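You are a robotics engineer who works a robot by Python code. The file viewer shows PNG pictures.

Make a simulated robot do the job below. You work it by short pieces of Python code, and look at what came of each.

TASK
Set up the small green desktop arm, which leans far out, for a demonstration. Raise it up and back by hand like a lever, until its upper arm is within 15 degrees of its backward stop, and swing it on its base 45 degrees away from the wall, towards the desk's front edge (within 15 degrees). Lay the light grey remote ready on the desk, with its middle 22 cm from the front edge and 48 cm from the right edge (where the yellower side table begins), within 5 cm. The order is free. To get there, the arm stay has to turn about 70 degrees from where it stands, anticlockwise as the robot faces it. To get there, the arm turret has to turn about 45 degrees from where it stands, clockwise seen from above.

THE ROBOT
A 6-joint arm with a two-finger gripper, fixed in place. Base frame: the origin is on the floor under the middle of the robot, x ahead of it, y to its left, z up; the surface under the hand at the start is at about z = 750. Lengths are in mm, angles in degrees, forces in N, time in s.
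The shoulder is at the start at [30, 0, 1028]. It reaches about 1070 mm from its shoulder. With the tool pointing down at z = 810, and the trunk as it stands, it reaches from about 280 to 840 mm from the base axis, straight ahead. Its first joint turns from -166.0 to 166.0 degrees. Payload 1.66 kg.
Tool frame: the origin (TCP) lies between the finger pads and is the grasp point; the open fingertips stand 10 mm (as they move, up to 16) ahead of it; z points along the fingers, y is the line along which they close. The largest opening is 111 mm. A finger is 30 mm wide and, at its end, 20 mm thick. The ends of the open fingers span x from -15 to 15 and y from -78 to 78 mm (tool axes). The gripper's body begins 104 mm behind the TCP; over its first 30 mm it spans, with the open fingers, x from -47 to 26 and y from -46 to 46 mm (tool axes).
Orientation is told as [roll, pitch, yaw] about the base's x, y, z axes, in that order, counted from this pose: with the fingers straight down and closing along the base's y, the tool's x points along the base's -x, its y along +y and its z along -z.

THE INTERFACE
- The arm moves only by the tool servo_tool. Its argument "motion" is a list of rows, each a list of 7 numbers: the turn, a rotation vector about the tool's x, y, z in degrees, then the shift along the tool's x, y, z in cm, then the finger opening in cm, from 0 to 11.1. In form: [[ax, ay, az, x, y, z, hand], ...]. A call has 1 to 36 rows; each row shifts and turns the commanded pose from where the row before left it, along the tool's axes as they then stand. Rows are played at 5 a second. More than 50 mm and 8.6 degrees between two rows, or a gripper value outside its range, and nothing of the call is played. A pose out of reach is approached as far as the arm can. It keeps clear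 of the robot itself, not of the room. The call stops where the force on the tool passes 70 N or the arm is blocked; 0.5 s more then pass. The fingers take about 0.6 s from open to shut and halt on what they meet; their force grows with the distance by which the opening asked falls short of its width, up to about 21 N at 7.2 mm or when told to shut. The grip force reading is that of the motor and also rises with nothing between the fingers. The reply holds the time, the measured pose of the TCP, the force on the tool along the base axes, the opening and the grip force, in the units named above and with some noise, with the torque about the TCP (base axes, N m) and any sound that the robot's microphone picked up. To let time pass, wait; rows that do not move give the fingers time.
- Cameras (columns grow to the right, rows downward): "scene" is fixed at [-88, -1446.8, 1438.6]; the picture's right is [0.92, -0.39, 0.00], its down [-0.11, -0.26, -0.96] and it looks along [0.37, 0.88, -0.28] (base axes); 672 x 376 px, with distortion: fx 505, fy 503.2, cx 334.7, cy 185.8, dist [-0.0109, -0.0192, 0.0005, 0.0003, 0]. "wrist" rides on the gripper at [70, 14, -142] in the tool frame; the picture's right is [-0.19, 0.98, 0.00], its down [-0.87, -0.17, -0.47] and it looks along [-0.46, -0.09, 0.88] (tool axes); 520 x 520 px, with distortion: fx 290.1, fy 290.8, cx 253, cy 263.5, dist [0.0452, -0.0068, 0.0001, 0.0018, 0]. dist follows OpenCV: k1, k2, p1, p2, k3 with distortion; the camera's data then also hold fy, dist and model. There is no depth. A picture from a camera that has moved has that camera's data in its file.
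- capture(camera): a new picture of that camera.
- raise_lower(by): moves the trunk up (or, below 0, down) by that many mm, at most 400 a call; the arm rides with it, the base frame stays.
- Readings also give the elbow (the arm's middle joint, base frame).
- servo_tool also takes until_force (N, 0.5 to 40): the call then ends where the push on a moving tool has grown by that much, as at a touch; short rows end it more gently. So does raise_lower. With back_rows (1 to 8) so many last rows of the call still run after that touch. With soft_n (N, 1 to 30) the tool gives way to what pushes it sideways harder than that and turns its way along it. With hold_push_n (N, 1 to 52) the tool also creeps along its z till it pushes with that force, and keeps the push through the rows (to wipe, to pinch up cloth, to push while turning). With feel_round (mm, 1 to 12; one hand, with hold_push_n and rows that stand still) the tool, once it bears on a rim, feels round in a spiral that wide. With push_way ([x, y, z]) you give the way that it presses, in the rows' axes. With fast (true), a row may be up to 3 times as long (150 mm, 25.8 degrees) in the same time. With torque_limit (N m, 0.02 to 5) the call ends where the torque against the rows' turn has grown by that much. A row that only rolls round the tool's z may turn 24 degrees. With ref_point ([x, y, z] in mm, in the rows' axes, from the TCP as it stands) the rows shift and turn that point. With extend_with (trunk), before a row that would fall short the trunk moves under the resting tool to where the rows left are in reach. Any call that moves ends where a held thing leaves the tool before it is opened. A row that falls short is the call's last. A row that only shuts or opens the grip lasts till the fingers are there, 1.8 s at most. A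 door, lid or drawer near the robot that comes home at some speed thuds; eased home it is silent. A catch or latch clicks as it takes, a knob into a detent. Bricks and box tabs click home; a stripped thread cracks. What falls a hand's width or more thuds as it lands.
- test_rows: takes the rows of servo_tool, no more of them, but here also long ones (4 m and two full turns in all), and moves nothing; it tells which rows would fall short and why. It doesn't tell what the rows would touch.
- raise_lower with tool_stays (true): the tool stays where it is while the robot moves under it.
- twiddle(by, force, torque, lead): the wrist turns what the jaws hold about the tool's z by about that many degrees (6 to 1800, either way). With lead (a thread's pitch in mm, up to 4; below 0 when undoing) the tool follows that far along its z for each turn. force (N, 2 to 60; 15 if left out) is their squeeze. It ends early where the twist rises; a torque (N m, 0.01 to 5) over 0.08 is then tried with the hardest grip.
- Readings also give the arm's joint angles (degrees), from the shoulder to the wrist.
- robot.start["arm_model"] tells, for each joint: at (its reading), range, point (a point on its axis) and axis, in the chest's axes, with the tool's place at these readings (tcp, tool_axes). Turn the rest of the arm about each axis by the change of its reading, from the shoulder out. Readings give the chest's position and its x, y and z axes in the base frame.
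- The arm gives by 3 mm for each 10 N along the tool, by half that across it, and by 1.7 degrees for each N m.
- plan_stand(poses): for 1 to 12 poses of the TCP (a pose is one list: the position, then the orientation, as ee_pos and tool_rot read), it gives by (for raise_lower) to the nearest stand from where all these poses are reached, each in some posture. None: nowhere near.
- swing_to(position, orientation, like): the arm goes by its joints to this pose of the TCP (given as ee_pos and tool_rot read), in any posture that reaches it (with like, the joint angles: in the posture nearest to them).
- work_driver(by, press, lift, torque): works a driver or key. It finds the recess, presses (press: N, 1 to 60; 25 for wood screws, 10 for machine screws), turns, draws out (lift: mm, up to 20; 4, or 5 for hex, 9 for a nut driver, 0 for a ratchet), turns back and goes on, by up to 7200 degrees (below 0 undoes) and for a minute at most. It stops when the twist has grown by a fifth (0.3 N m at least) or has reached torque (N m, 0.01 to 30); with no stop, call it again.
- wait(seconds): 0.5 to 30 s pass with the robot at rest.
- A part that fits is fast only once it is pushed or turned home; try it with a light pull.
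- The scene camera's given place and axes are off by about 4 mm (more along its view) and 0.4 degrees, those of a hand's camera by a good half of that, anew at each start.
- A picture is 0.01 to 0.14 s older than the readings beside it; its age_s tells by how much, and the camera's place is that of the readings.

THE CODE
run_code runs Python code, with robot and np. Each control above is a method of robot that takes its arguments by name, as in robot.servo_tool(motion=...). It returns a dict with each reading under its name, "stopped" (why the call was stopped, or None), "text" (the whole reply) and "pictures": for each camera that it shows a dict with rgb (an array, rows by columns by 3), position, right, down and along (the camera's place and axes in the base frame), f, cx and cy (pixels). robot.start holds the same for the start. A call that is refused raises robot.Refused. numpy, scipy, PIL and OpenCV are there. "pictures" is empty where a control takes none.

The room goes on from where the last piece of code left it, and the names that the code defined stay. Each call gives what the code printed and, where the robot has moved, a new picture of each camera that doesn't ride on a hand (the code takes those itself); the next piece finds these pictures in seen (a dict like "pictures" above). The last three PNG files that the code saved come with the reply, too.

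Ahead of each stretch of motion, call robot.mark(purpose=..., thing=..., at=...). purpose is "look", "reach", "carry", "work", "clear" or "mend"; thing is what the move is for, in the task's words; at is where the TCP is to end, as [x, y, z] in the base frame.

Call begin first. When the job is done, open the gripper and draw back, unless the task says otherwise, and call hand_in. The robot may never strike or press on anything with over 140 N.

Request:
begin()

```text
The code runs in /workdir/runs/start0.
t: 0.0
ee_pos: [344.6, -111.9, 1166.2]
tool_rot: [-0.1, 0.0, 0.1]
wrist_force: [0.2, 1.0, -0.2]
moment: [0.04, -0.04, 0.0]
grip_width: 110.8
grasp_force: 0.0
joint angles: [19.5, -17.3, 0.0, 84.9, 0.0, 90.0, -19.5]
elbow: [-74.1, 38.6, 1384.9]
trunk travel left (down, up): [-26.0, 564.0]
chest position: [-1.4, -0.4, 1029.2]
chest axes: [[1.0, -0.0002, 0.0], [0.0002, 1.0, 0.0], [0.0, 0.0, 1.0]]
at 0 s; pictures: scene
```

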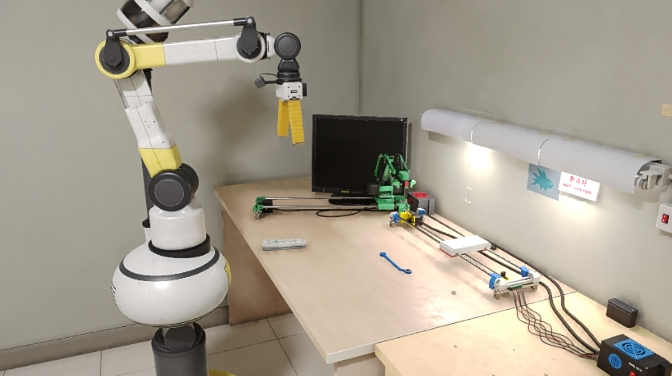

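```python
from PIL import Image
import cv2, json
print(robot.start.keys())
print(robot.start['arm_model'])
s=robot.capture(camera='scene'); w=robot.capture(camera='wrist')
S=s['pictures']['scene']; W=w['pictures']['wrist']
for P in (S,W): print({k:v for k,v in P.items() if k!='rgb'})
Image.fromarray(S['rgb']).resize((1680,940),Image.LANCZOS).save('s.png')
Image.fromarray(S['rgb']).crop((230,130,460,290)).resize((1380,960),Image.LANCZOS).save('s2.png')
Image.fromarray(W['rgb']).resize((1040,1040),Image.LANCZOS).save('w.png')
```

```text
dict_keys(['stopped', 'text', 't', 'ee_pos', 'tool_rot', 'wrist_force', 'moment', 'grip_width', 'grasp_force', 'joint angles', 'elbow', 'trunk travel left (down, up)', 'chest position', 'chest axes', 'pictures', 'arm_model'])
{'at': [19.55, -17.26, 0.0, 84.93, 0.0, 90.0, -19.54], 'range': [[-164.0, 164.0], [-52.0, 84.0], [0.0, 0.0], [28.0, 167.0], [-164.0, 164.0], [-115.0, 115.0], [-172.0, 172.0]], 'point': [[30.0, 0.0, -167.5], [30.0, 0.0, 0.0], [-1.4, 11.2, 107.3], [-74.7, 37.2, 357.5], [249.7, -78.0, 388.1], [344.0, -111.5, 388.1], [344.0, -111.5, 323.1]], 'axis': [[0.0, 0.0, -1.0], [0.0, 0.0, 0.0], [0.0, 0.0, 0.0], [0.0, 0.0, 0.0], [0.9424, -0.3346, 0.0], [0.3346, 0.9424, -0.0001], [0.0, -0.0001, -1.0]], 'slides': [False, False, False, False, False, False, False], 'tcp': [344.0, -111.5, 138.2], 'tool_axes': [[-1.0, 0.0002, 0.0], [0.0002, 1.0, -0.0001], [0.0, -0.0001, -1.0]]}
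{'position': array([  -88. , -1446.8,  1438.6]), 'right': array([ 0.9223, -0.3864,  0.    ]), 'down': array([-0.1095, -0.2613, -0.959 ]), 'along': array([ 0.3705,  0.8846, -0.2833]), 'f': 505.0, 'cx': 334.7, 'cy': 185.8, 'fy': 503.2, 'dist': array([-0.0109, -0.0192,  0.0005,  0.0003,  0.    ]), 'model': 'radial', 'age_s': 0.038}
{'position': array([ 273.2,  -98.1, 1308.1]), 'right': array([1.899e-01, 9.818e-01, 2.000e-04]), 'down': array([ 0.8653, -0.1676,  0.4723]), 'along': array([ 0.4638, -0.0895, -0.8814]), 'f': 290.1, 'cx': 253.0, 'cy': 263.5, 'fy': 290.8, 'dist': array([ 0.0452, -0.0068,  0.0001,  0.0018,  0.    ]), 'model': 'radial', 'age_s': 0.019}
at 0 s; pictures: s.png, s2.png, w.png
```

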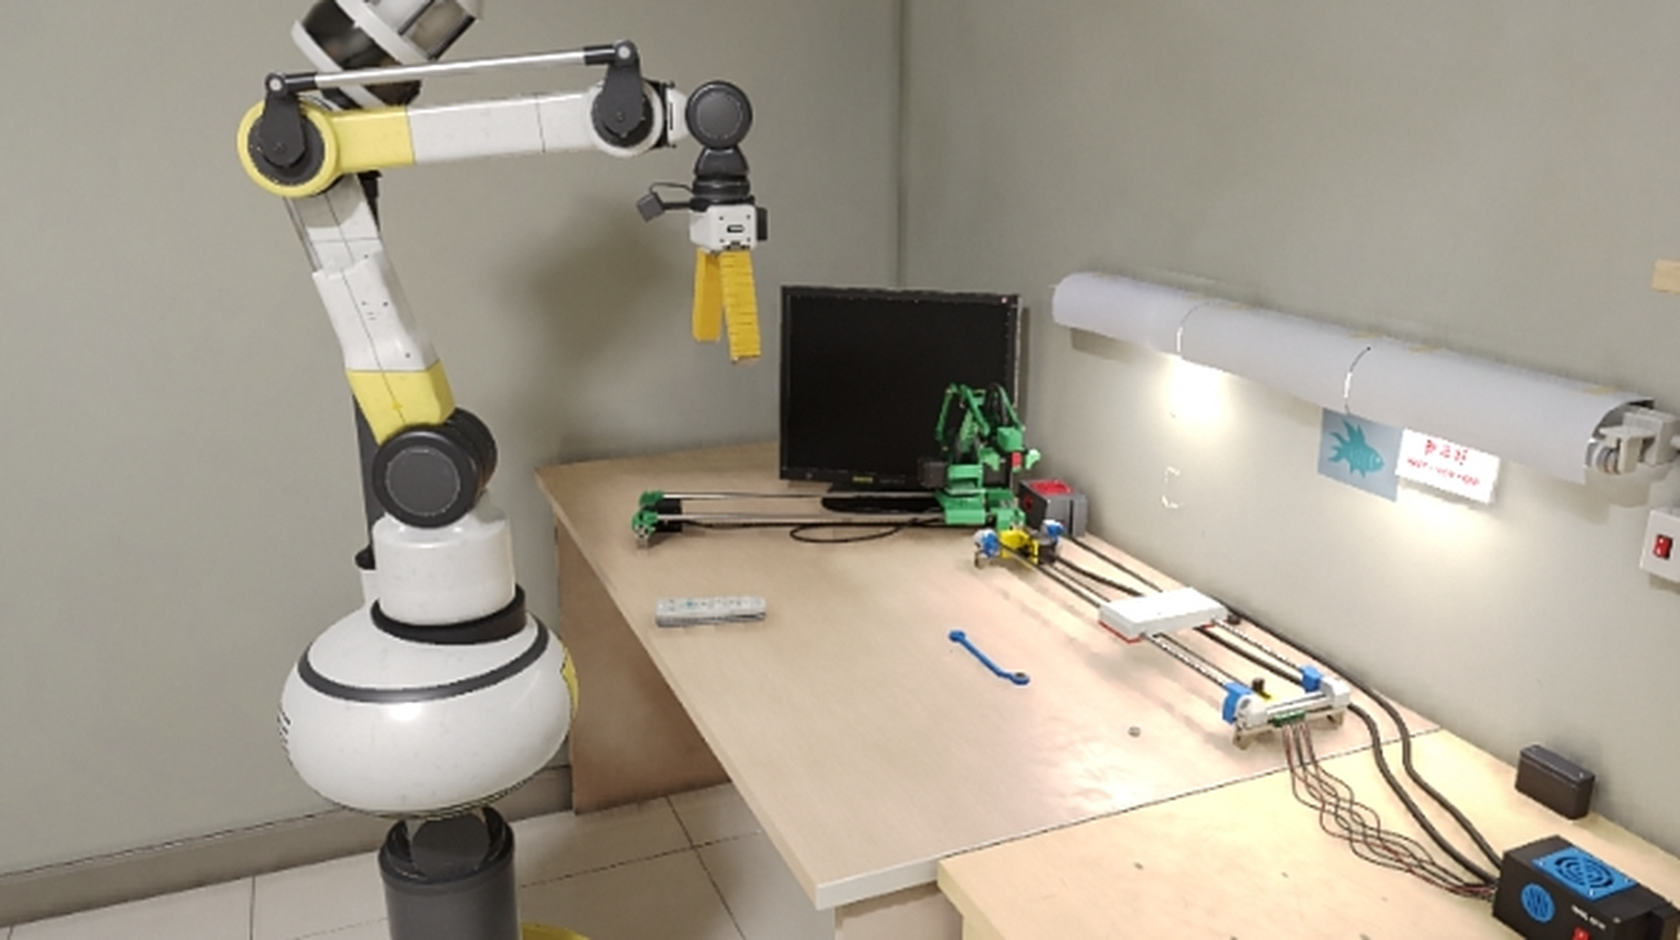

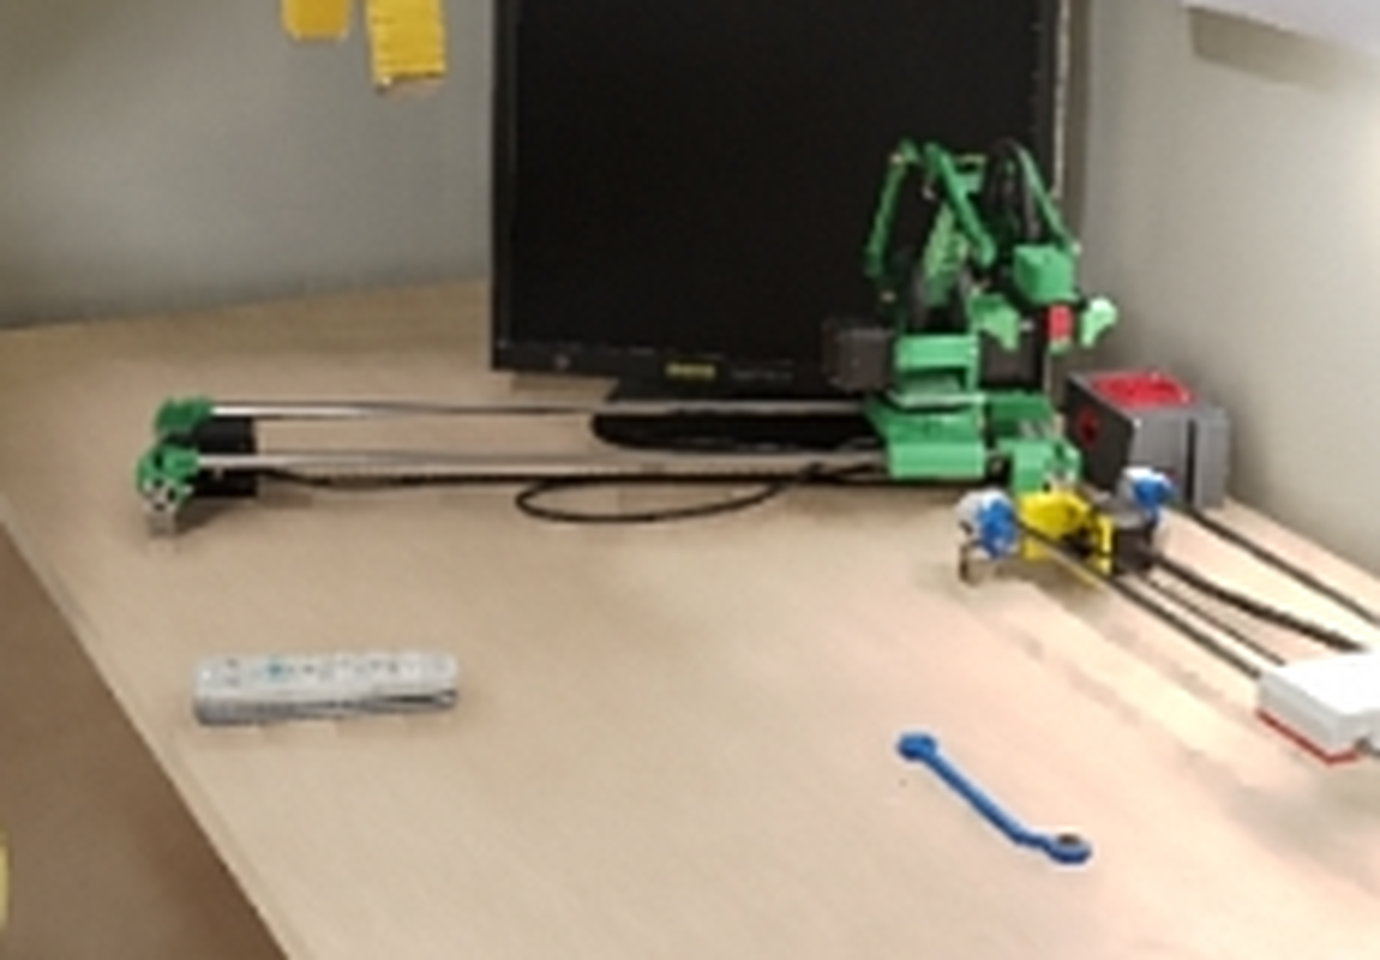

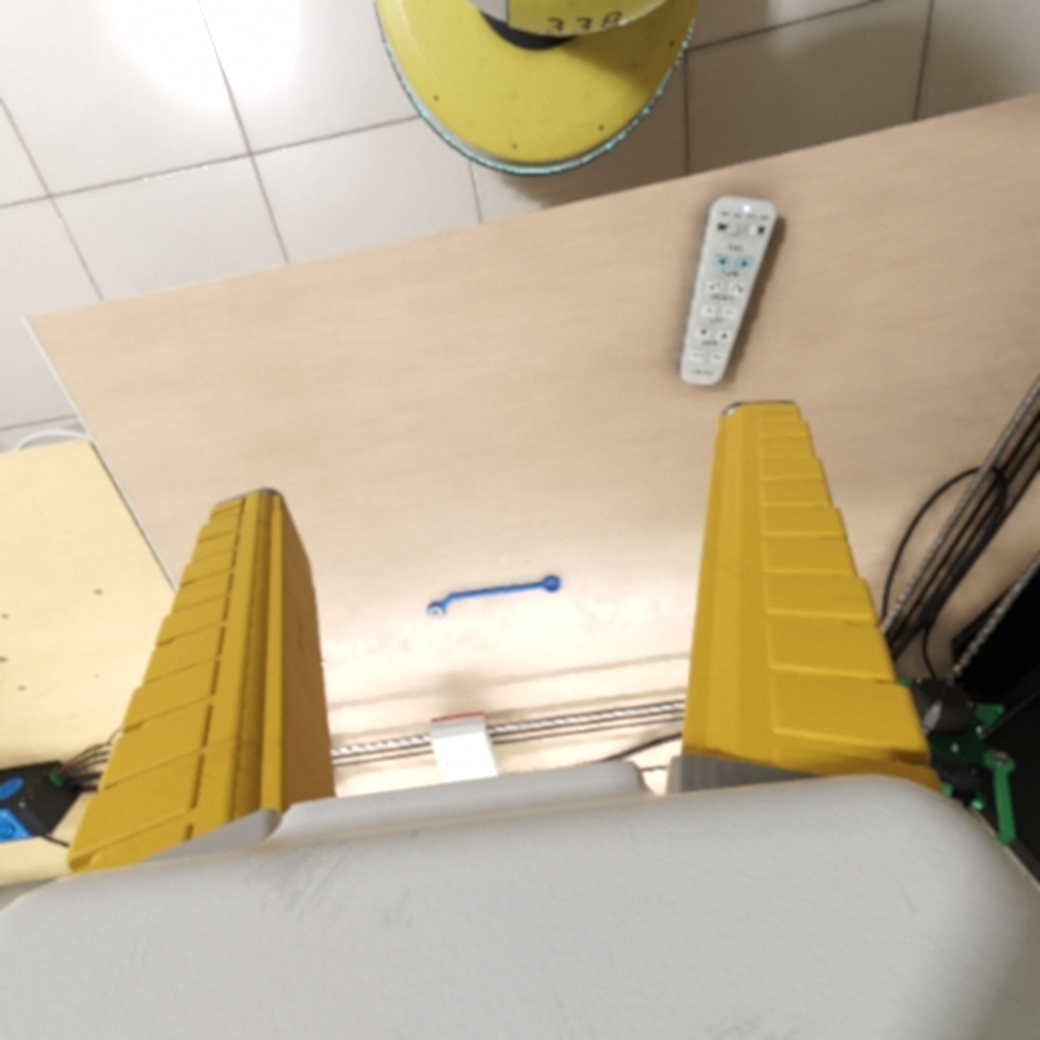

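```python
from scipy.spatial.transform import Rotation as Rot
def Kof(P): return np.array([[P['f'],0,P['cx']],[0,P['fy'],P['cy']],[0,0,1.]])
def Rof(P): return np.array([P['right'],P['down'],P['along']])
def ray(P,u,v):
    n=cv2.undistortPoints(np.array([[[u,v]]],float),Kof(P),np.array(P['dist'],float))[0,0]
    d=Rof(P).T@np.array([n[0],n[1],1]); return np.array(P['position'],float),d/np.linalg.norm(d)
def onz(P,u,v,z=750):
    o,d=ray(P,u,v); return o+d*(z-o[2])/d[2]
def proj(P,X):
    X=np.atleast_2d(np.array(X,float)); Xc=(X-P['position'])@Rof(P).T
    return cv2.projectPoints(Xc,np.zeros(3),np.zeros(3),Kof(P),np.array(P['dist'],float))[0][:,0,:]
def tri(*obs):
    A=np.zeros((3,3));b=np.zeros(3)
    rs=[ray(P,u,v) for P,u,v in obs]
    for o,d in rs:
        M=np.eye(3)-np.outer(d,d);A+=M;b+=M@o
    X=np.linalg.solve(A,b)
    return X.round(1),[round(float(np.linalg.norm(np.cross(X-o,d))),1) for o,d in rs]
def cap(cam,n=1):
    Ps=[robot.capture(camera=cam)['pictures'][cam] for i in range(n)]
    P=dict(Ps[-1]); P['rgb']=np.mean([p['rgb'].astype(float) for p in Ps],0).round().astype(np.uint8); return P
from PIL import ImageDraw
def crop(P,box,sc,name,pts=None,grid=10,gamma=1.0,lines=None):
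    a=(255*(P['rgb']/255.)**gamma).astype(np.uint8)
    im=Image.fromarray(a).crop(box).resize((int((box[2]-box[0])*sc),int((box[3]-box[1])*sc)),Image.BICUBIC)
    d=ImageDraw.Draw(im)
    T=lambda u,v:((u+.5-box[0])*sc,(v+.5-box[1])*sc)
    if grid:
        for u in range((box[0]//grid+1)*grid,box[2],grid):
            x,_=T(u,0); d.line([(x,0),(x,8)],fill='yellow'); d.text((x+2,8),str(u),fill='red')
        for v in range((box[1]//grid+1)*grid,box[3],grid):
            _,y=T(0,v); d.line([(0,y),(8,y)],fill='yellow'); d.text((10,y-4),str(v),fill='red')
    if pts is not None:
        for i,(u,v) in enumerate(proj(P,pts)):
            x,y=T(u,v); d.ellipse([x-4,y-4,x+4,y+4],outline='magenta',width=2); d.text((x+6,y-4),str(i),fill='magenta')
    if lines is not None:
        for L in lines:
            d.line([T(u,v) for u,v in proj(P,L)],fill='cyan',width=1)
    im.save(name)
np.set_printoptions(suppress=True,precision=2,linewidth=150)
S0=cap('scene',8); W0=cap('wrist',8)
f=lambda a:(a+.5)/2.5-.5
g=lambda a:(a+.5)/2-.5
print('corner',tri((S0,f(817),f(886)),(W0,g(24),g(317))))
for n,(u,v) in dict(fr=(817,886),fl=(535,469),br=(1440,729),mid=(940,856),rem0=(657,603),rem1=(765,601),sp0=(957,637),sp1=(1019,678)).items(): print(n,onz(S0,f(u),f(v)))
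for n,(u,v) in dict(fr=(24,317),fl=(1035,95),r=(178,590),sp0=(552,583),sp1=(436,609)).items(): print(n,onz(W0,g(u),g(v)))
print(tri((S0,f(657),f(605)),(W0,g(745),g(199))),tri((S0,f(765),f(602)),(W0,g(700),g(383))))
crop(S0,(355,140,445,230),11,'a.png',gamma=0.7)
crop(W0,(420,310,520,450),8,'b.png',gamma=0.6)
crop(W0,(320,85,420,205),8,'c.png')
```

```text
corner (array([ 274.9, -535.3,  752.9]), [1.1, 1.1])
fr [ 275.26 -531.4   750.  ]
fl [270.55 903.2  750.  ]
br [1032.55 -531.73  750.  ]
mid [ 399.22 -532.5   750.  ]
rem0 [313.8  169.05 750.  ]
rem1 [456.26 117.37 750.  ]
sp0 [648.18 -96.39 750.  ]
sp1 [ 661.01 -233.73  750.  ]
fr [ 276.01 -538.01  750.  ]
fl [279.97 305.66 750.  ]
r [ 574.82 -539.25  750.  ]
sp0 [ 647.66 -117.18  750.  ]
sp1 [ 657.8  -257.03  750.  ]
(array([297.4,  86.2, 781.8]), [4.2, 4.2]) (array([435.9,  48.8, 779.2]), [3.4, 3.4])
at 0 s; pictures: a.png, b.png, c.png
```

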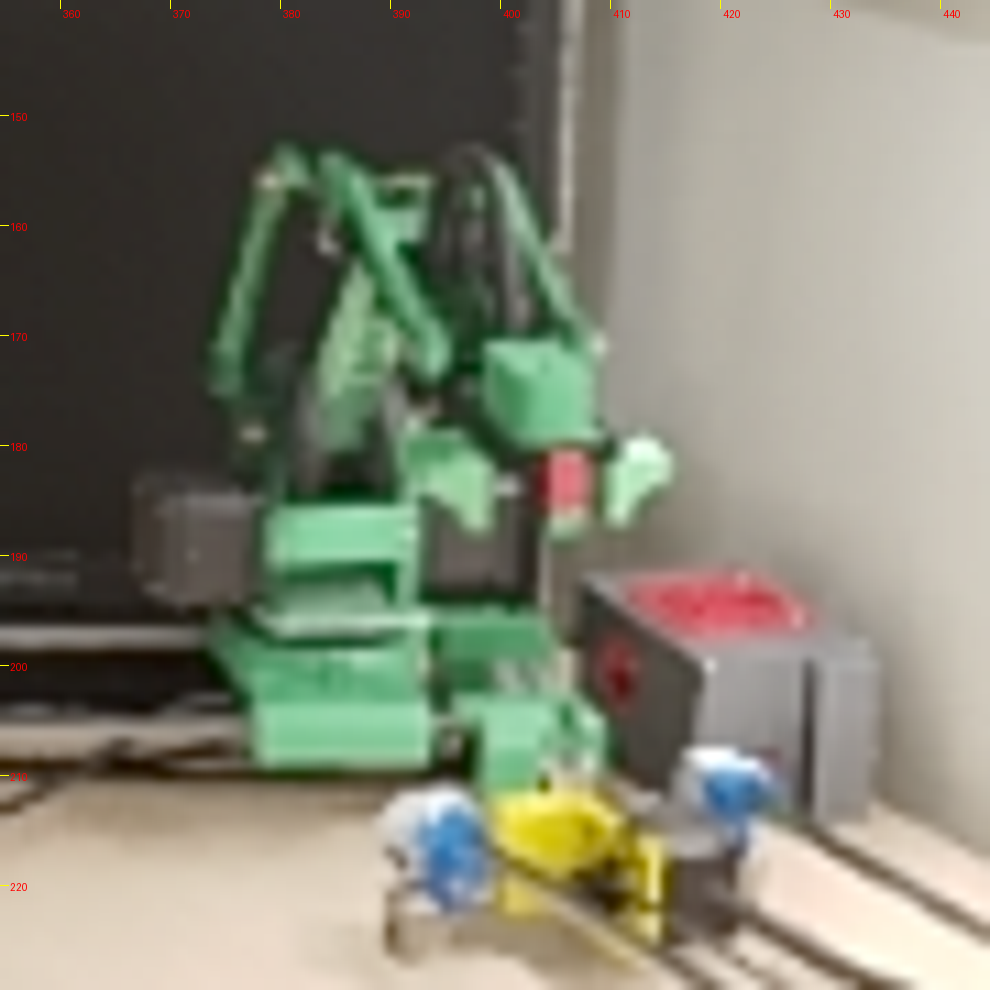

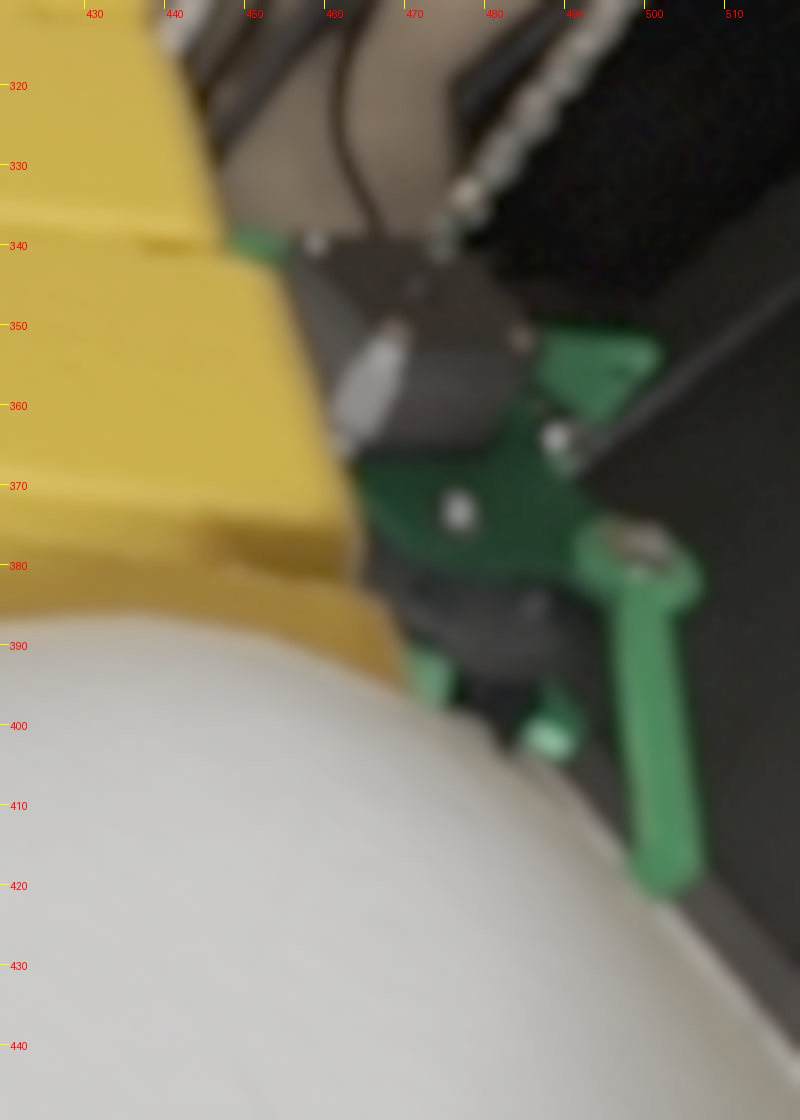

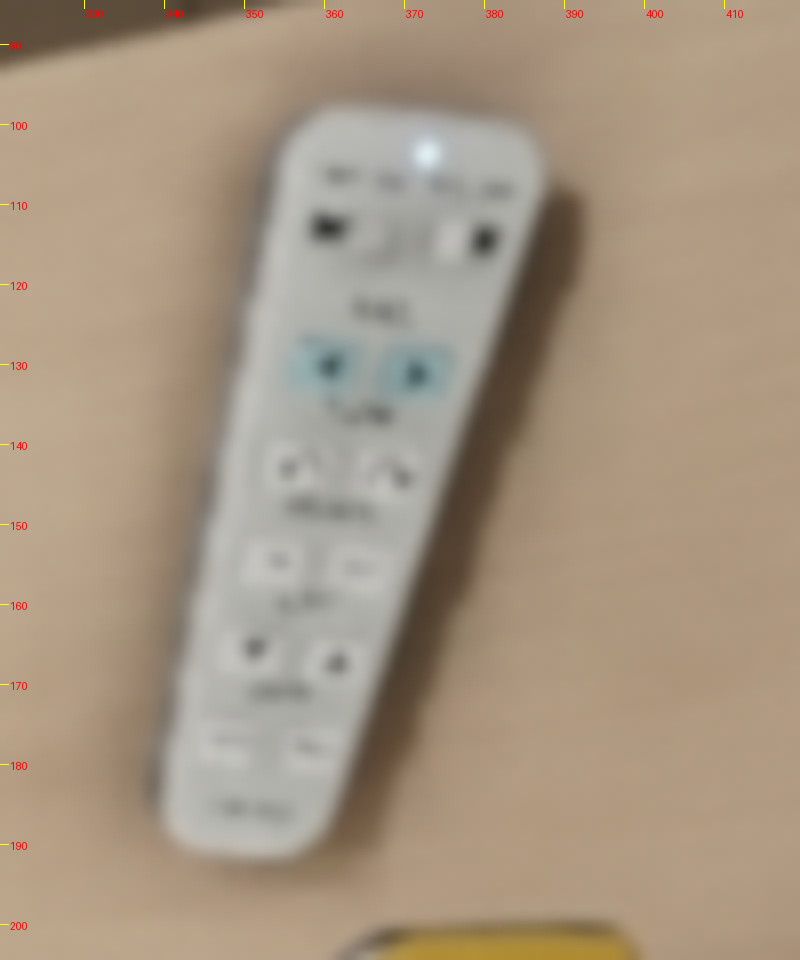

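```python
crop(S0,(255,228,315,262),18,'a.png',grid=5)
print('blue L/R',tri((S0,276.3,241.3),(W0,366,130.7)))
for z in (770,775,780):
    print(z,[onz(W0,u,v,z).round(0) for u,v in [(354,106),(387.5,108),(339.5,184),(361.5,186),(371,98),(350.5,191.5)]])
print(tri((S0,379,156),(W0,503,417)),tri((S0,374.5,174),(W0,500,378)),tri((S0,377.5,179),(W0,489,364)),tri((S0,367,183),(W0,485,352)),tri((S0,369.5,185),(W0,469,351)))
```

```text
blue L/R (array([341.4,  77.3, 779.9]), [3.2, 3.2])
770 [array([306.,  61., 770.]), array([319., 113., 770.]), array([425.,  33., 770.]), array([437.,  72., 770.]), array([300.,  87., 770.]), array([443.,  52., 770.])]
775 [array([305.,  59., 775.]), array([319., 111., 775.]), array([424.,  32., 775.]), array([435.,  70., 775.]), array([300.,  86., 775.]), array([441.,  51., 775.])]
780 [array([305.,  58., 780.]), array([319., 109., 780.]), array([422.,  31., 780.]), array([434.,  69., 780.]), array([299.,  84., 780.]), array([440.,  49., 780.])]
(array([ 784.7,  208.1, 1002.9]), [3.7, 3.7]) (array([797.7, 262.7, 920.2]), [0.1, 0.1]) (array([808.2, 268.3, 890.6]), [8.7, 8.7]) (array([760.2, 251.5, 890.7]), [0.3, 0.3]) (array([756.7, 224.8, 889.1]), [1.1, 1.1])
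at 0 s; pictures: a.png
```

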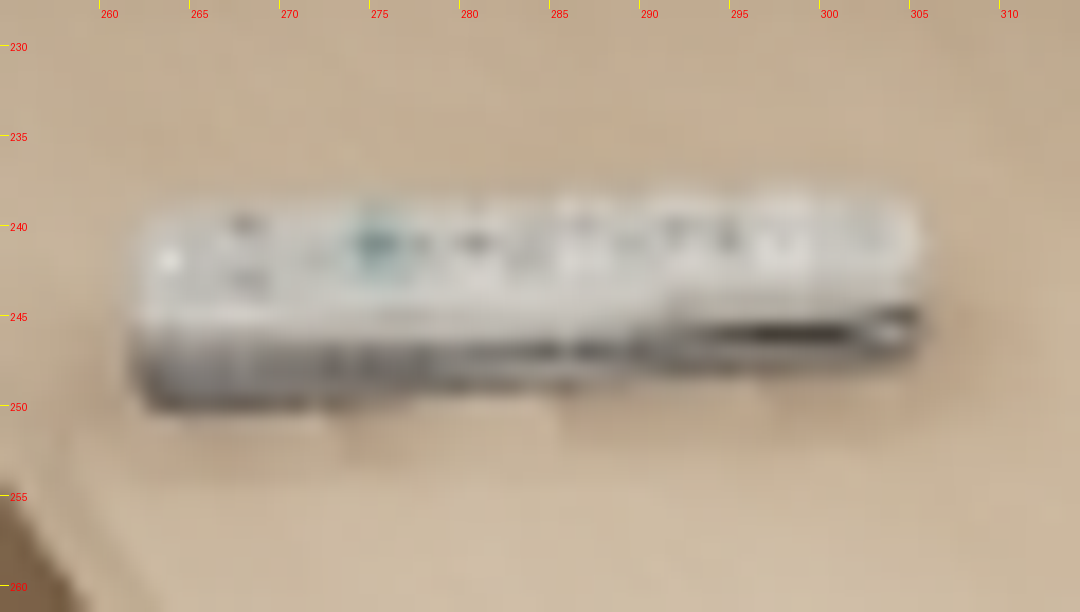

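```python
from scipy.spatial.transform import Slerp
R0=np.diag([-1.,1,-1])
def RM(rpy): return Rot.from_euler('xyz',rpy,degrees=True).as_matrix()@R0
def RPY(R): return Rot.from_matrix(R@R0.T).as_euler('xyz',degrees=True)
last=robot.start
def cur(): return np.array(last['ee_pos'],float),RM(last['tool_rot'])
def rows_from(poses,p=None,R=None):
    if p is None: p,R=cur()
    rows=[]
    for q,Q,h in poses:
        rv=Rot.from_matrix(R.T@Q).as_rotvec(degrees=True); sh=R.T@(np.array(q)-p)/10
        rows.append([*map(float,rv),*map(float,sh),float(h)]); p,R=np.array(q,float),Q
    return rows
def seg(p,R,q,Q,h0,h1,step=35,astep=7,ease=True):
    q=np.array(q,float);p=np.array(p,float)
    ang=np.degrees(Rot.from_matrix(R.T@Q).magnitude())
    k=1.3 if ease else 1
    n=max(1,int(np.ceil(k*max(np.linalg.norm(q-p)/step,ang/astep))))
    sl=Slerp([0,1],Rot.from_matrix([R,Q])); out=[]
    for i in range(1,n+1):
        t=i/n
        if ease: t=0.5*t+0.5*(3*t*t-2*t**3)
        t=min(t,1)
        out.append((p+(q-p)*t,sl(t).as_matrix(),h1))
    return out
def show(r):
    global last
    last=r
    print({k:r.get(k) for k in ['stopped','t','ee_pos','tool_rot','wrist_force','moment','grip_width','grasp_force','joint angles']})
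    for l in r['text'].split('\n'):
        if not any(l.startswith(k) for k in ['t:','ee_pos','tool_rot','wrist_force','moment','grip_width','grasp_force','joint angles','elbow','trunk','chest']): print('  ',l)
def play(poses,**kw):
    r=robot.servo_tool(motion=rows_from(poses),**kw); show(r); return r
p,R=cur()
ps=seg(p,R,[370,68,850],RM([0,0,-14]),11.1,8.0,step=42)
print(robot.test_rows(motion=rows_from(ps))['text'])
robot.mark(purpose='reach',thing='light grey remote',at=[370,68,769])
play(ps)
W1=cap('wrist',4)
crop(W1,(0,0,520,520),2,'w.png',grid=50,pts=[[370,68,775],[300,86,775],[441,51,775]])
```

```text
every row is in reach
{'stopped': None, 't': 2.9, 'ee_pos': [368.4, 68.8, 850.1], 'tool_rot': [0.0, -0.3, -14.2], 'wrist_force': [-0.2, 0.3, -0.4], 'moment': [-0.05, -0.02, 0.01], 'grip_width': 80.4, 'grasp_force': 0.9, 'joint angles': [-11.5, 10.2, 0.0, 149.1, -0.1, 89.8, 25.7]}
   joints allow a turn about the tool's z of: [140.0, -190.0]
at 3 s; pictures: scene, w.png
```

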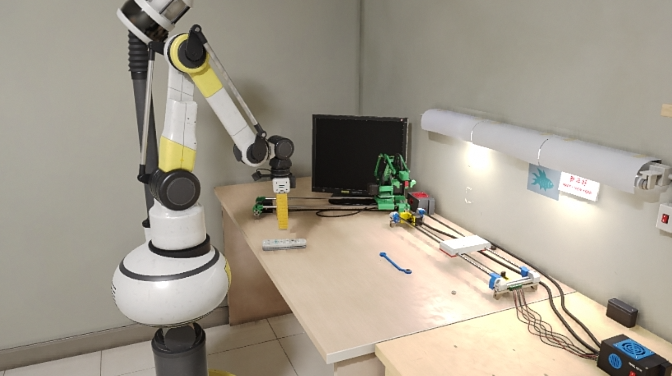

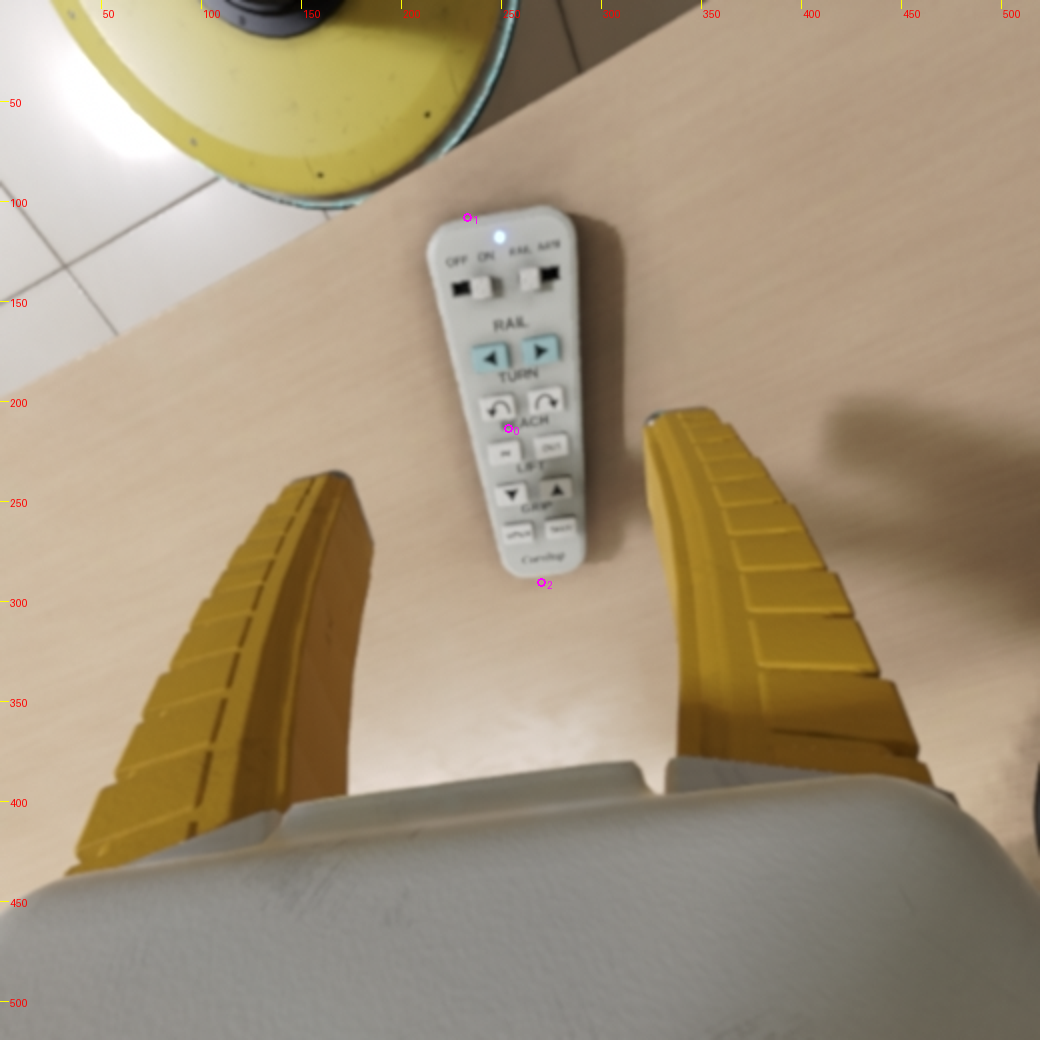

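```python
print(tri((W0,372.8,103.6),(W1,g(499),g(237))),tri((W0,360.7,130.2),(W1,g(490),g(358))),tri((W0,371.6,131.2),(W1,g(541),g(350))),tri((W0,351.4,165.7),(W1,g(511),g(494))),tri((W0,361.7,167.4),(W1,g(557),g(490))))
for z in (765,770,775):
    print(z,[onz(W1,g(u),g(v),z).round(0) for u,v in [(428,255),(577,235),(503,560),(587,555),(496,211),(545,576)]])
print([onz(W1,g(u),g(v),750).round(0) for u,v in [(0,397),(700,5)]])
```

```text
(array([309.4,  92.8, 762.2]), [0.6, 0.6]) (array([344.3,  72.4, 766.7]), [0.6, 0.6]) (array([350. ,  90.9, 764.7]), [0.8, 0.8]) (array([398.4,  55.8, 767.9]), [0.6, 0.6]) (array([405.3,  73.9, 766.9]), [0.8, 0.8])
765 [array([304.,  68., 765.]), array([321., 117., 765.]), array([429.,  38., 765.]), array([443.,  74., 765.]), array([302.,  95., 765.]), array([445.,  52., 765.])]
770 [array([304.,  69., 770.]), array([321., 117., 770.]), array([426.,  39., 770.]), array([440.,  74., 770.]), array([302.,  95., 770.]), array([442.,  53., 770.])]
775 [array([304.,  69., 775.]), array([320., 117., 775.]), array([423.,  41., 775.]), array([436.,  75., 775.]), array([303.,  95., 775.]), array([439.,  54., 775.])]
[array([ 278., -120.,  750.]), array([280., 176., 750.])]
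at 3 s; pictures: none, as the robot has not moved
```

```python
p,R=cur()
Q=RM([0,0,-16.5])
ps=seg(p,R,[372,74,768],Q,8,7.0,step=25)
robot.mark(purpose='reach',thing='light grey remote',at=[372,74,768])
play(ps)
r=robot.servo_tool(motion=[[0,0,0,0,0,0,3.0]]); show(r)
W2=cap('wrist',2)
crop(W2,(0,0,520,520),2,'w.png',grid=50)
```

```text
{'stopped': None, 't': 4.3, 'ee_pos': [373.1, 73.5, 775.5], 'tool_rot': [0.2, 0.2, -16.3], 'wrist_force': [-0.5, -0.2, -0.7], 'moment': [0.0, 0.0, -0.02], 'grip_width': 71.1, 'grasp_force': 1.2, 'joint angles': [-11.8, 27.3, 0.0, 166.8, 0.3, 90.0, 28.1]}
   out of reach, approached as far as the arm can: row 5 (row 5: joint 3 at its end (1 is at the shoulder); short by 5.0 mm and 0.0 degrees)
   joints allow a turn about the tool's z of: [140.0, -200.0]
{'stopped': None, 't': 5.3, 'ee_pos': [373.1, 73.5, 775.7], 'tool_rot': [0.2, 0.2, -16.3], 'wrist_force': [0.3, -1.0, 2.9], 'moment': [-0.02, -0.02, 0.01], 'grip_width': 44.7, 'grasp_force': 22.0, 'joint angles': [-11.8, 27.3, 0.0, 166.7, 0.2, 90.1, 28.1]}
   mean force: [-0.15, -0.3, 1.3]
   joints allow a turn about the tool's z of: [140.0, -200.0]
at 5 s; pictures: scene, w.png
```

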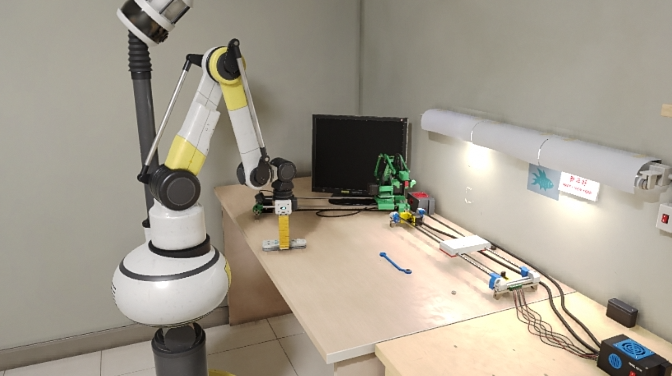

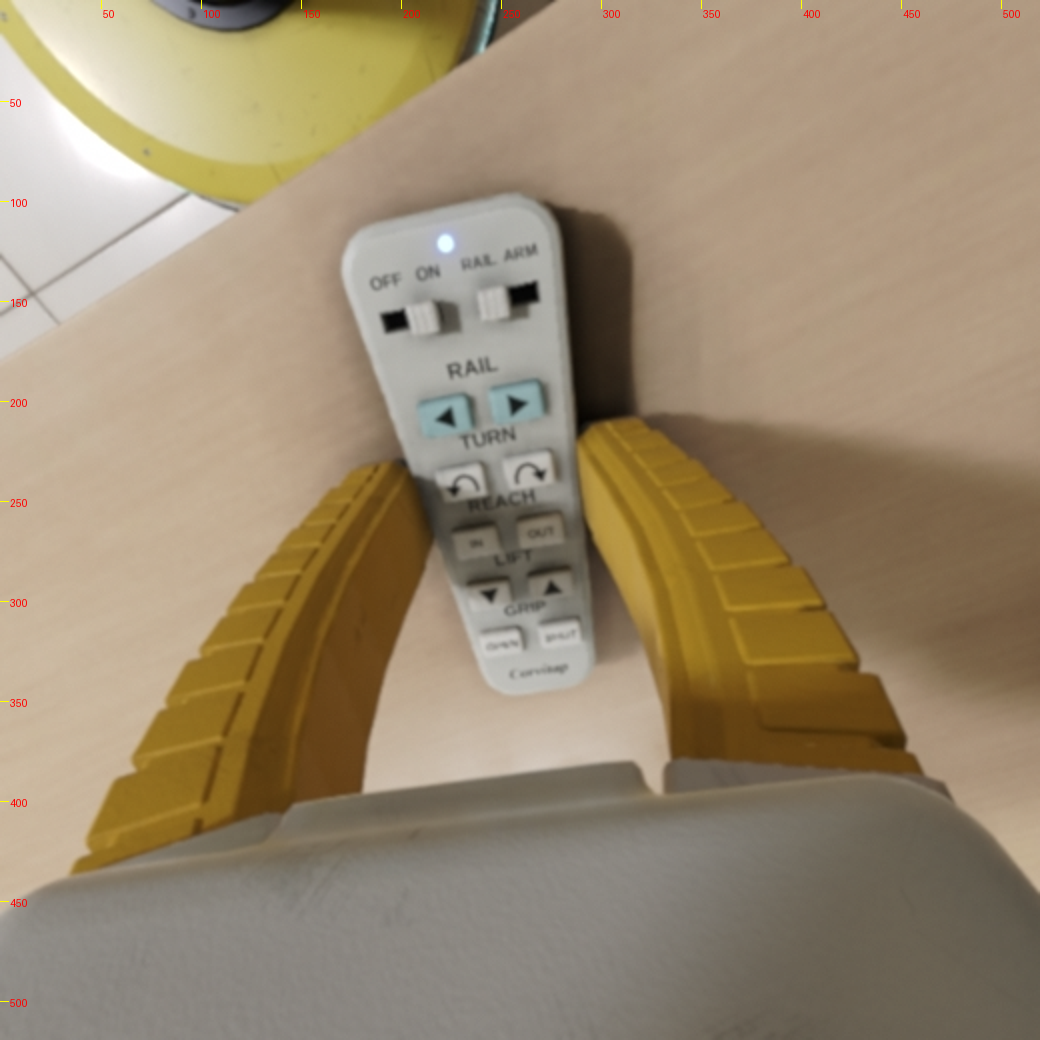

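```python
for a,b in [((499,237),(445,243)),((490,358),(446,417)),((541,350),(517,404)),((511,494),(489,595)),((557,490),(553,588)),((510,324),(472,368)),((543,558),(539,670))]:
    print(tri((W1,g(a[0]),g(a[1])),(W2,g(b[0]),g(b[1]))))
S1=cap('scene',6)
crop(S1,(255,222,315,262),18,'a.png',grid=5)
crop(W2,(160,170,360,320),6,'b.png',grid=10)
```

```text
(array([309.4,  93.5, 799.7]), [0.6, 0.6])
(array([340.1,  75.3, 791.4]), [0.2, 0.2])
(array([343.4,  91.8, 798. ]), [0.6, 0.6])
(array([392.3,  58.6, 782.9]), [0.4, 0.4])
(array([398.8,  75.5, 782.3]), [0.5, 0.5])
(array([332.7,  86.2, 794.9]), [0.1, 0.1])
(array([428.9,  56.9, 776.2]), [0.4, 0.4])
at 5 s; pictures: a.png, b.png
```

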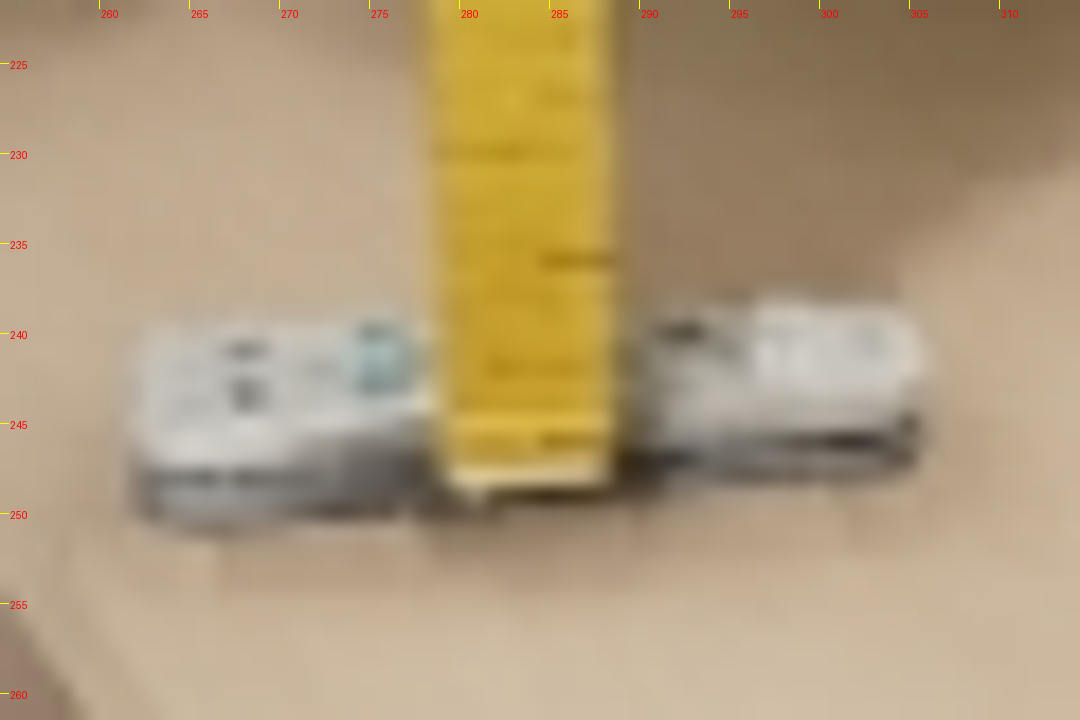

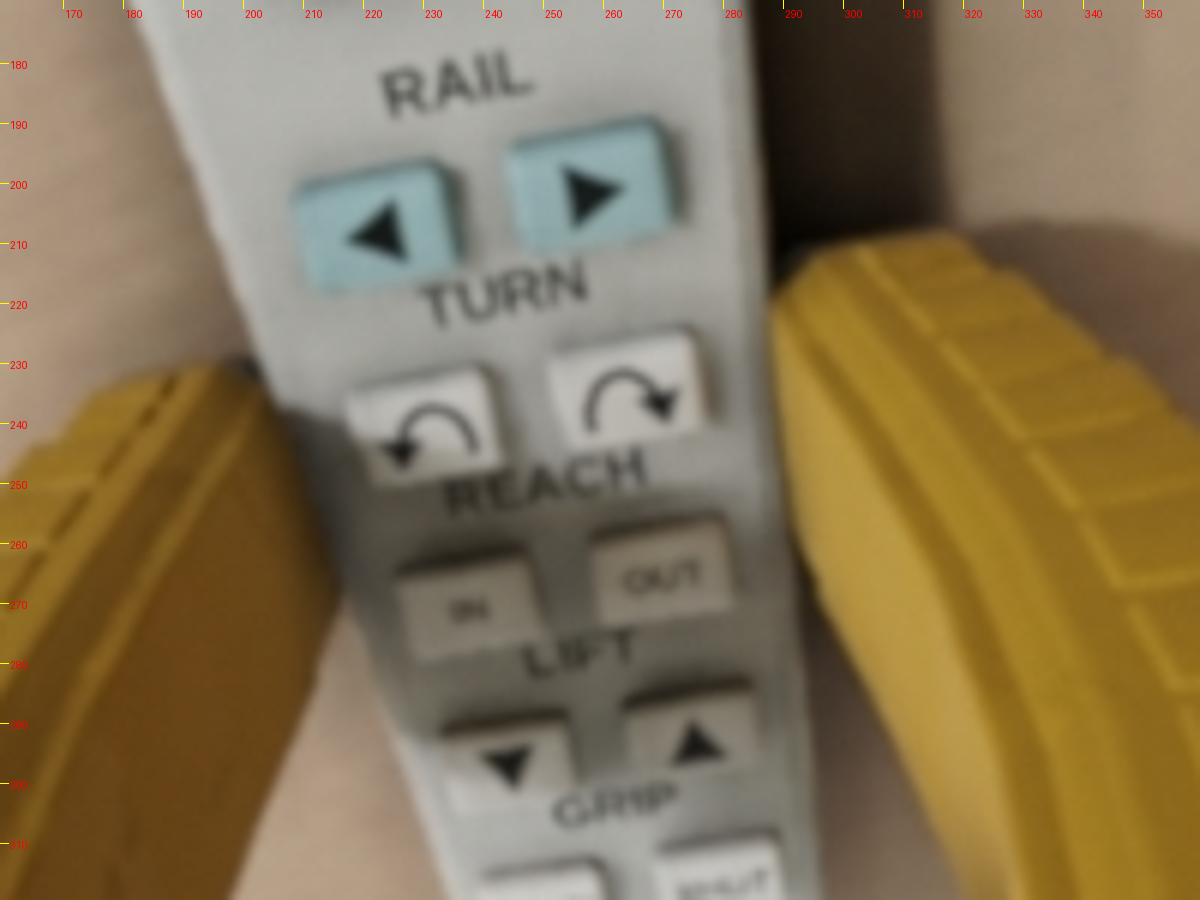

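```python
p,R=cur(); Q=RM([0.2,0.2,-16.3])
q=np.array([497,-57,781.])
ps=[(p+[0,0,6],Q,3.0),(p+[2,-2,17],Q,3.0)]
for t,z in [(.08,803),(.2,809),(.35,812),(.5,812),(.65,811),(.8,807),(.92,800),(.985,790),(1,781)]:
    x=p+(q-p)*t; x[2]=z; ps.append((x,Q,3.0))
print(robot.test_rows(motion=rows_from(ps+[(q-[0,0,8],Q,3.0)]))['text'])
robot.mark(purpose='carry',thing='light grey remote',at=[497,-57,775])
play(ps)
W3=cap('wrist',2)
crop(W3,(0,0,520,520),2,'w.png',grid=50)
```

```text
every row is in reach
{'stopped': None, 't': 7.9, 'ee_pos': [496.6, -55.5, 779.5], 'tool_rot': [0.2, 0.2, -16.3], 'wrist_force': [0.7, -0.9, -1.5], 'moment': [0.02, 0.01, 0.01], 'grip_width': 44.0, 'grasp_force': 22.6, 'joint angles': [6.9, 34.6, 0.0, 152.7, 0.2, 90.1, 9.4]}
   joints allow a turn about the tool's z of: [160.0, -180.0]
at 8 s; pictures: scene, w.png
```

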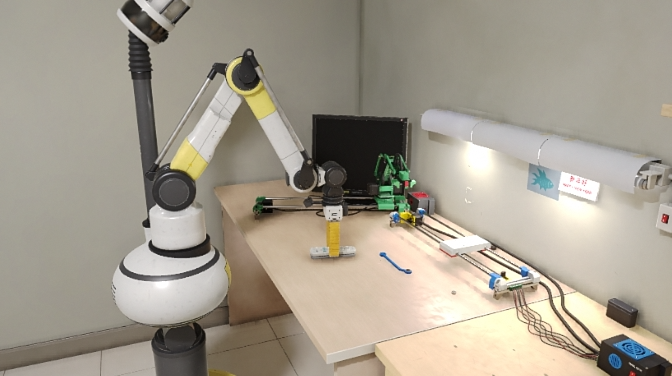

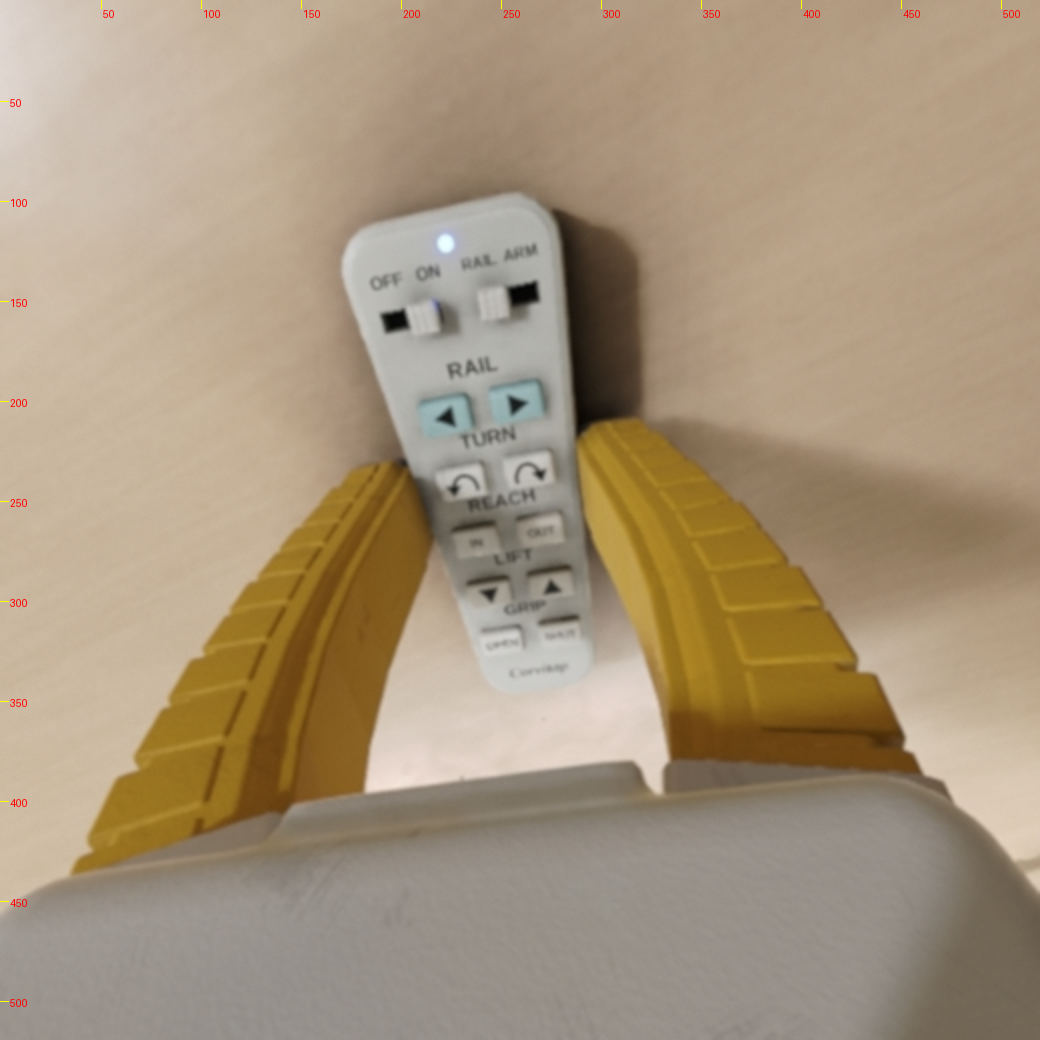

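```python
p,R=cur()
r=robot.servo_tool(motion=[[0,0,0,0,0,0.2,3.0]]*4,until_force=2.5); show(r)
```

```text
{'stopped': "stopped in row 4: the force on the tool changed by as much as was asked; the commanded pose now lies on the row's line, as far along as the tool got", 't': 9.2, 'ee_pos': [497.8, -56.2, 775.3], 'tool_rot': [0.2, 0.2, -16.3], 'wrist_force': [1.1, 0.3, -0.3], 'moment': [0.0, 0.0, -0.01], 'grip_width': 44.0, 'grasp_force': 21.7, 'joint angles': [6.9, 35.3, 0.0, 153.4, 0.2, 90.1, 9.3]}
   joints allow a turn about the tool's z of: [160.0, -180.0]
   stopped in row 4: the force on the tool changed by as much as was asked; the commanded pose now lies on the row's line, as far along as the tool got
at 9 s; pictures: scene
```

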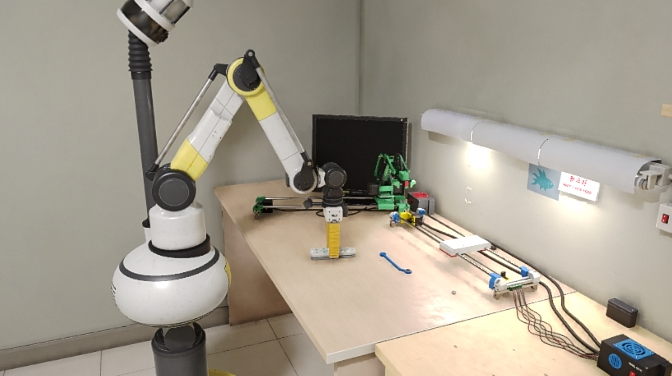

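```python
p,R=cur()
q=np.array([610,10,950.]); Q=RM([0,-48,10])
ps=[(p,R,7.5),(p+[0,0,12],R,7.5),(p+[1,0,36],R,7.5)]
ps2=seg(p+[1,0,36],R,q,Q,7.5,11.1,step=35,astep=7.5)
print(robot.test_rows(motion=rows_from(ps+ps2))['text'])
robot.mark(purpose='clear',thing='light grey remote',at=list(ps[-1][0]))
play(ps)
robot.mark(purpose='reach',thing='small green desktop arm',at=list(q))
play(ps2)
W4=cap('wrist',6)
crop(W4,(0,0,520,520),2,'w.png',grid=50)
```

```text
every row is in reach
{'stopped': None, 't': 10.7, 'ee_pos': [498.2, -55.9, 812.4], 'tool_rot': [0.2, 0.2, -16.3], 'wrist_force': [-0.6, 0.3, -0.7], 'moment': [-0.01, 0.03, 0.0], 'grip_width': 75.6, 'grasp_force': 1.1, 'joint angles': [6.9, 29.9, 0.0, 147.5, 0.2, 90.2, 9.4]}
   joints allow a turn about the tool's z of: [160.0, -180.0]
{'stopped': None, 't': 13.2, 'ee_pos': [611.6, 10.7, 948.5], 'tool_rot': [-0.3, -47.7, 10.2], 'wrist_force': [-0.2, 0.2, 0.2], 'moment': [0.02, 0.01, -0.02], 'grip_width': 110.5, 'grasp_force': 0.0, 'joint angles': [2.8, 14.0, 0.0, 142.6, 13.4, 43.8, -18.6]}
   joints allow a turn about the tool's z of: [190.0, -150.0]
at 13 s; pictures: scene, w.png
```

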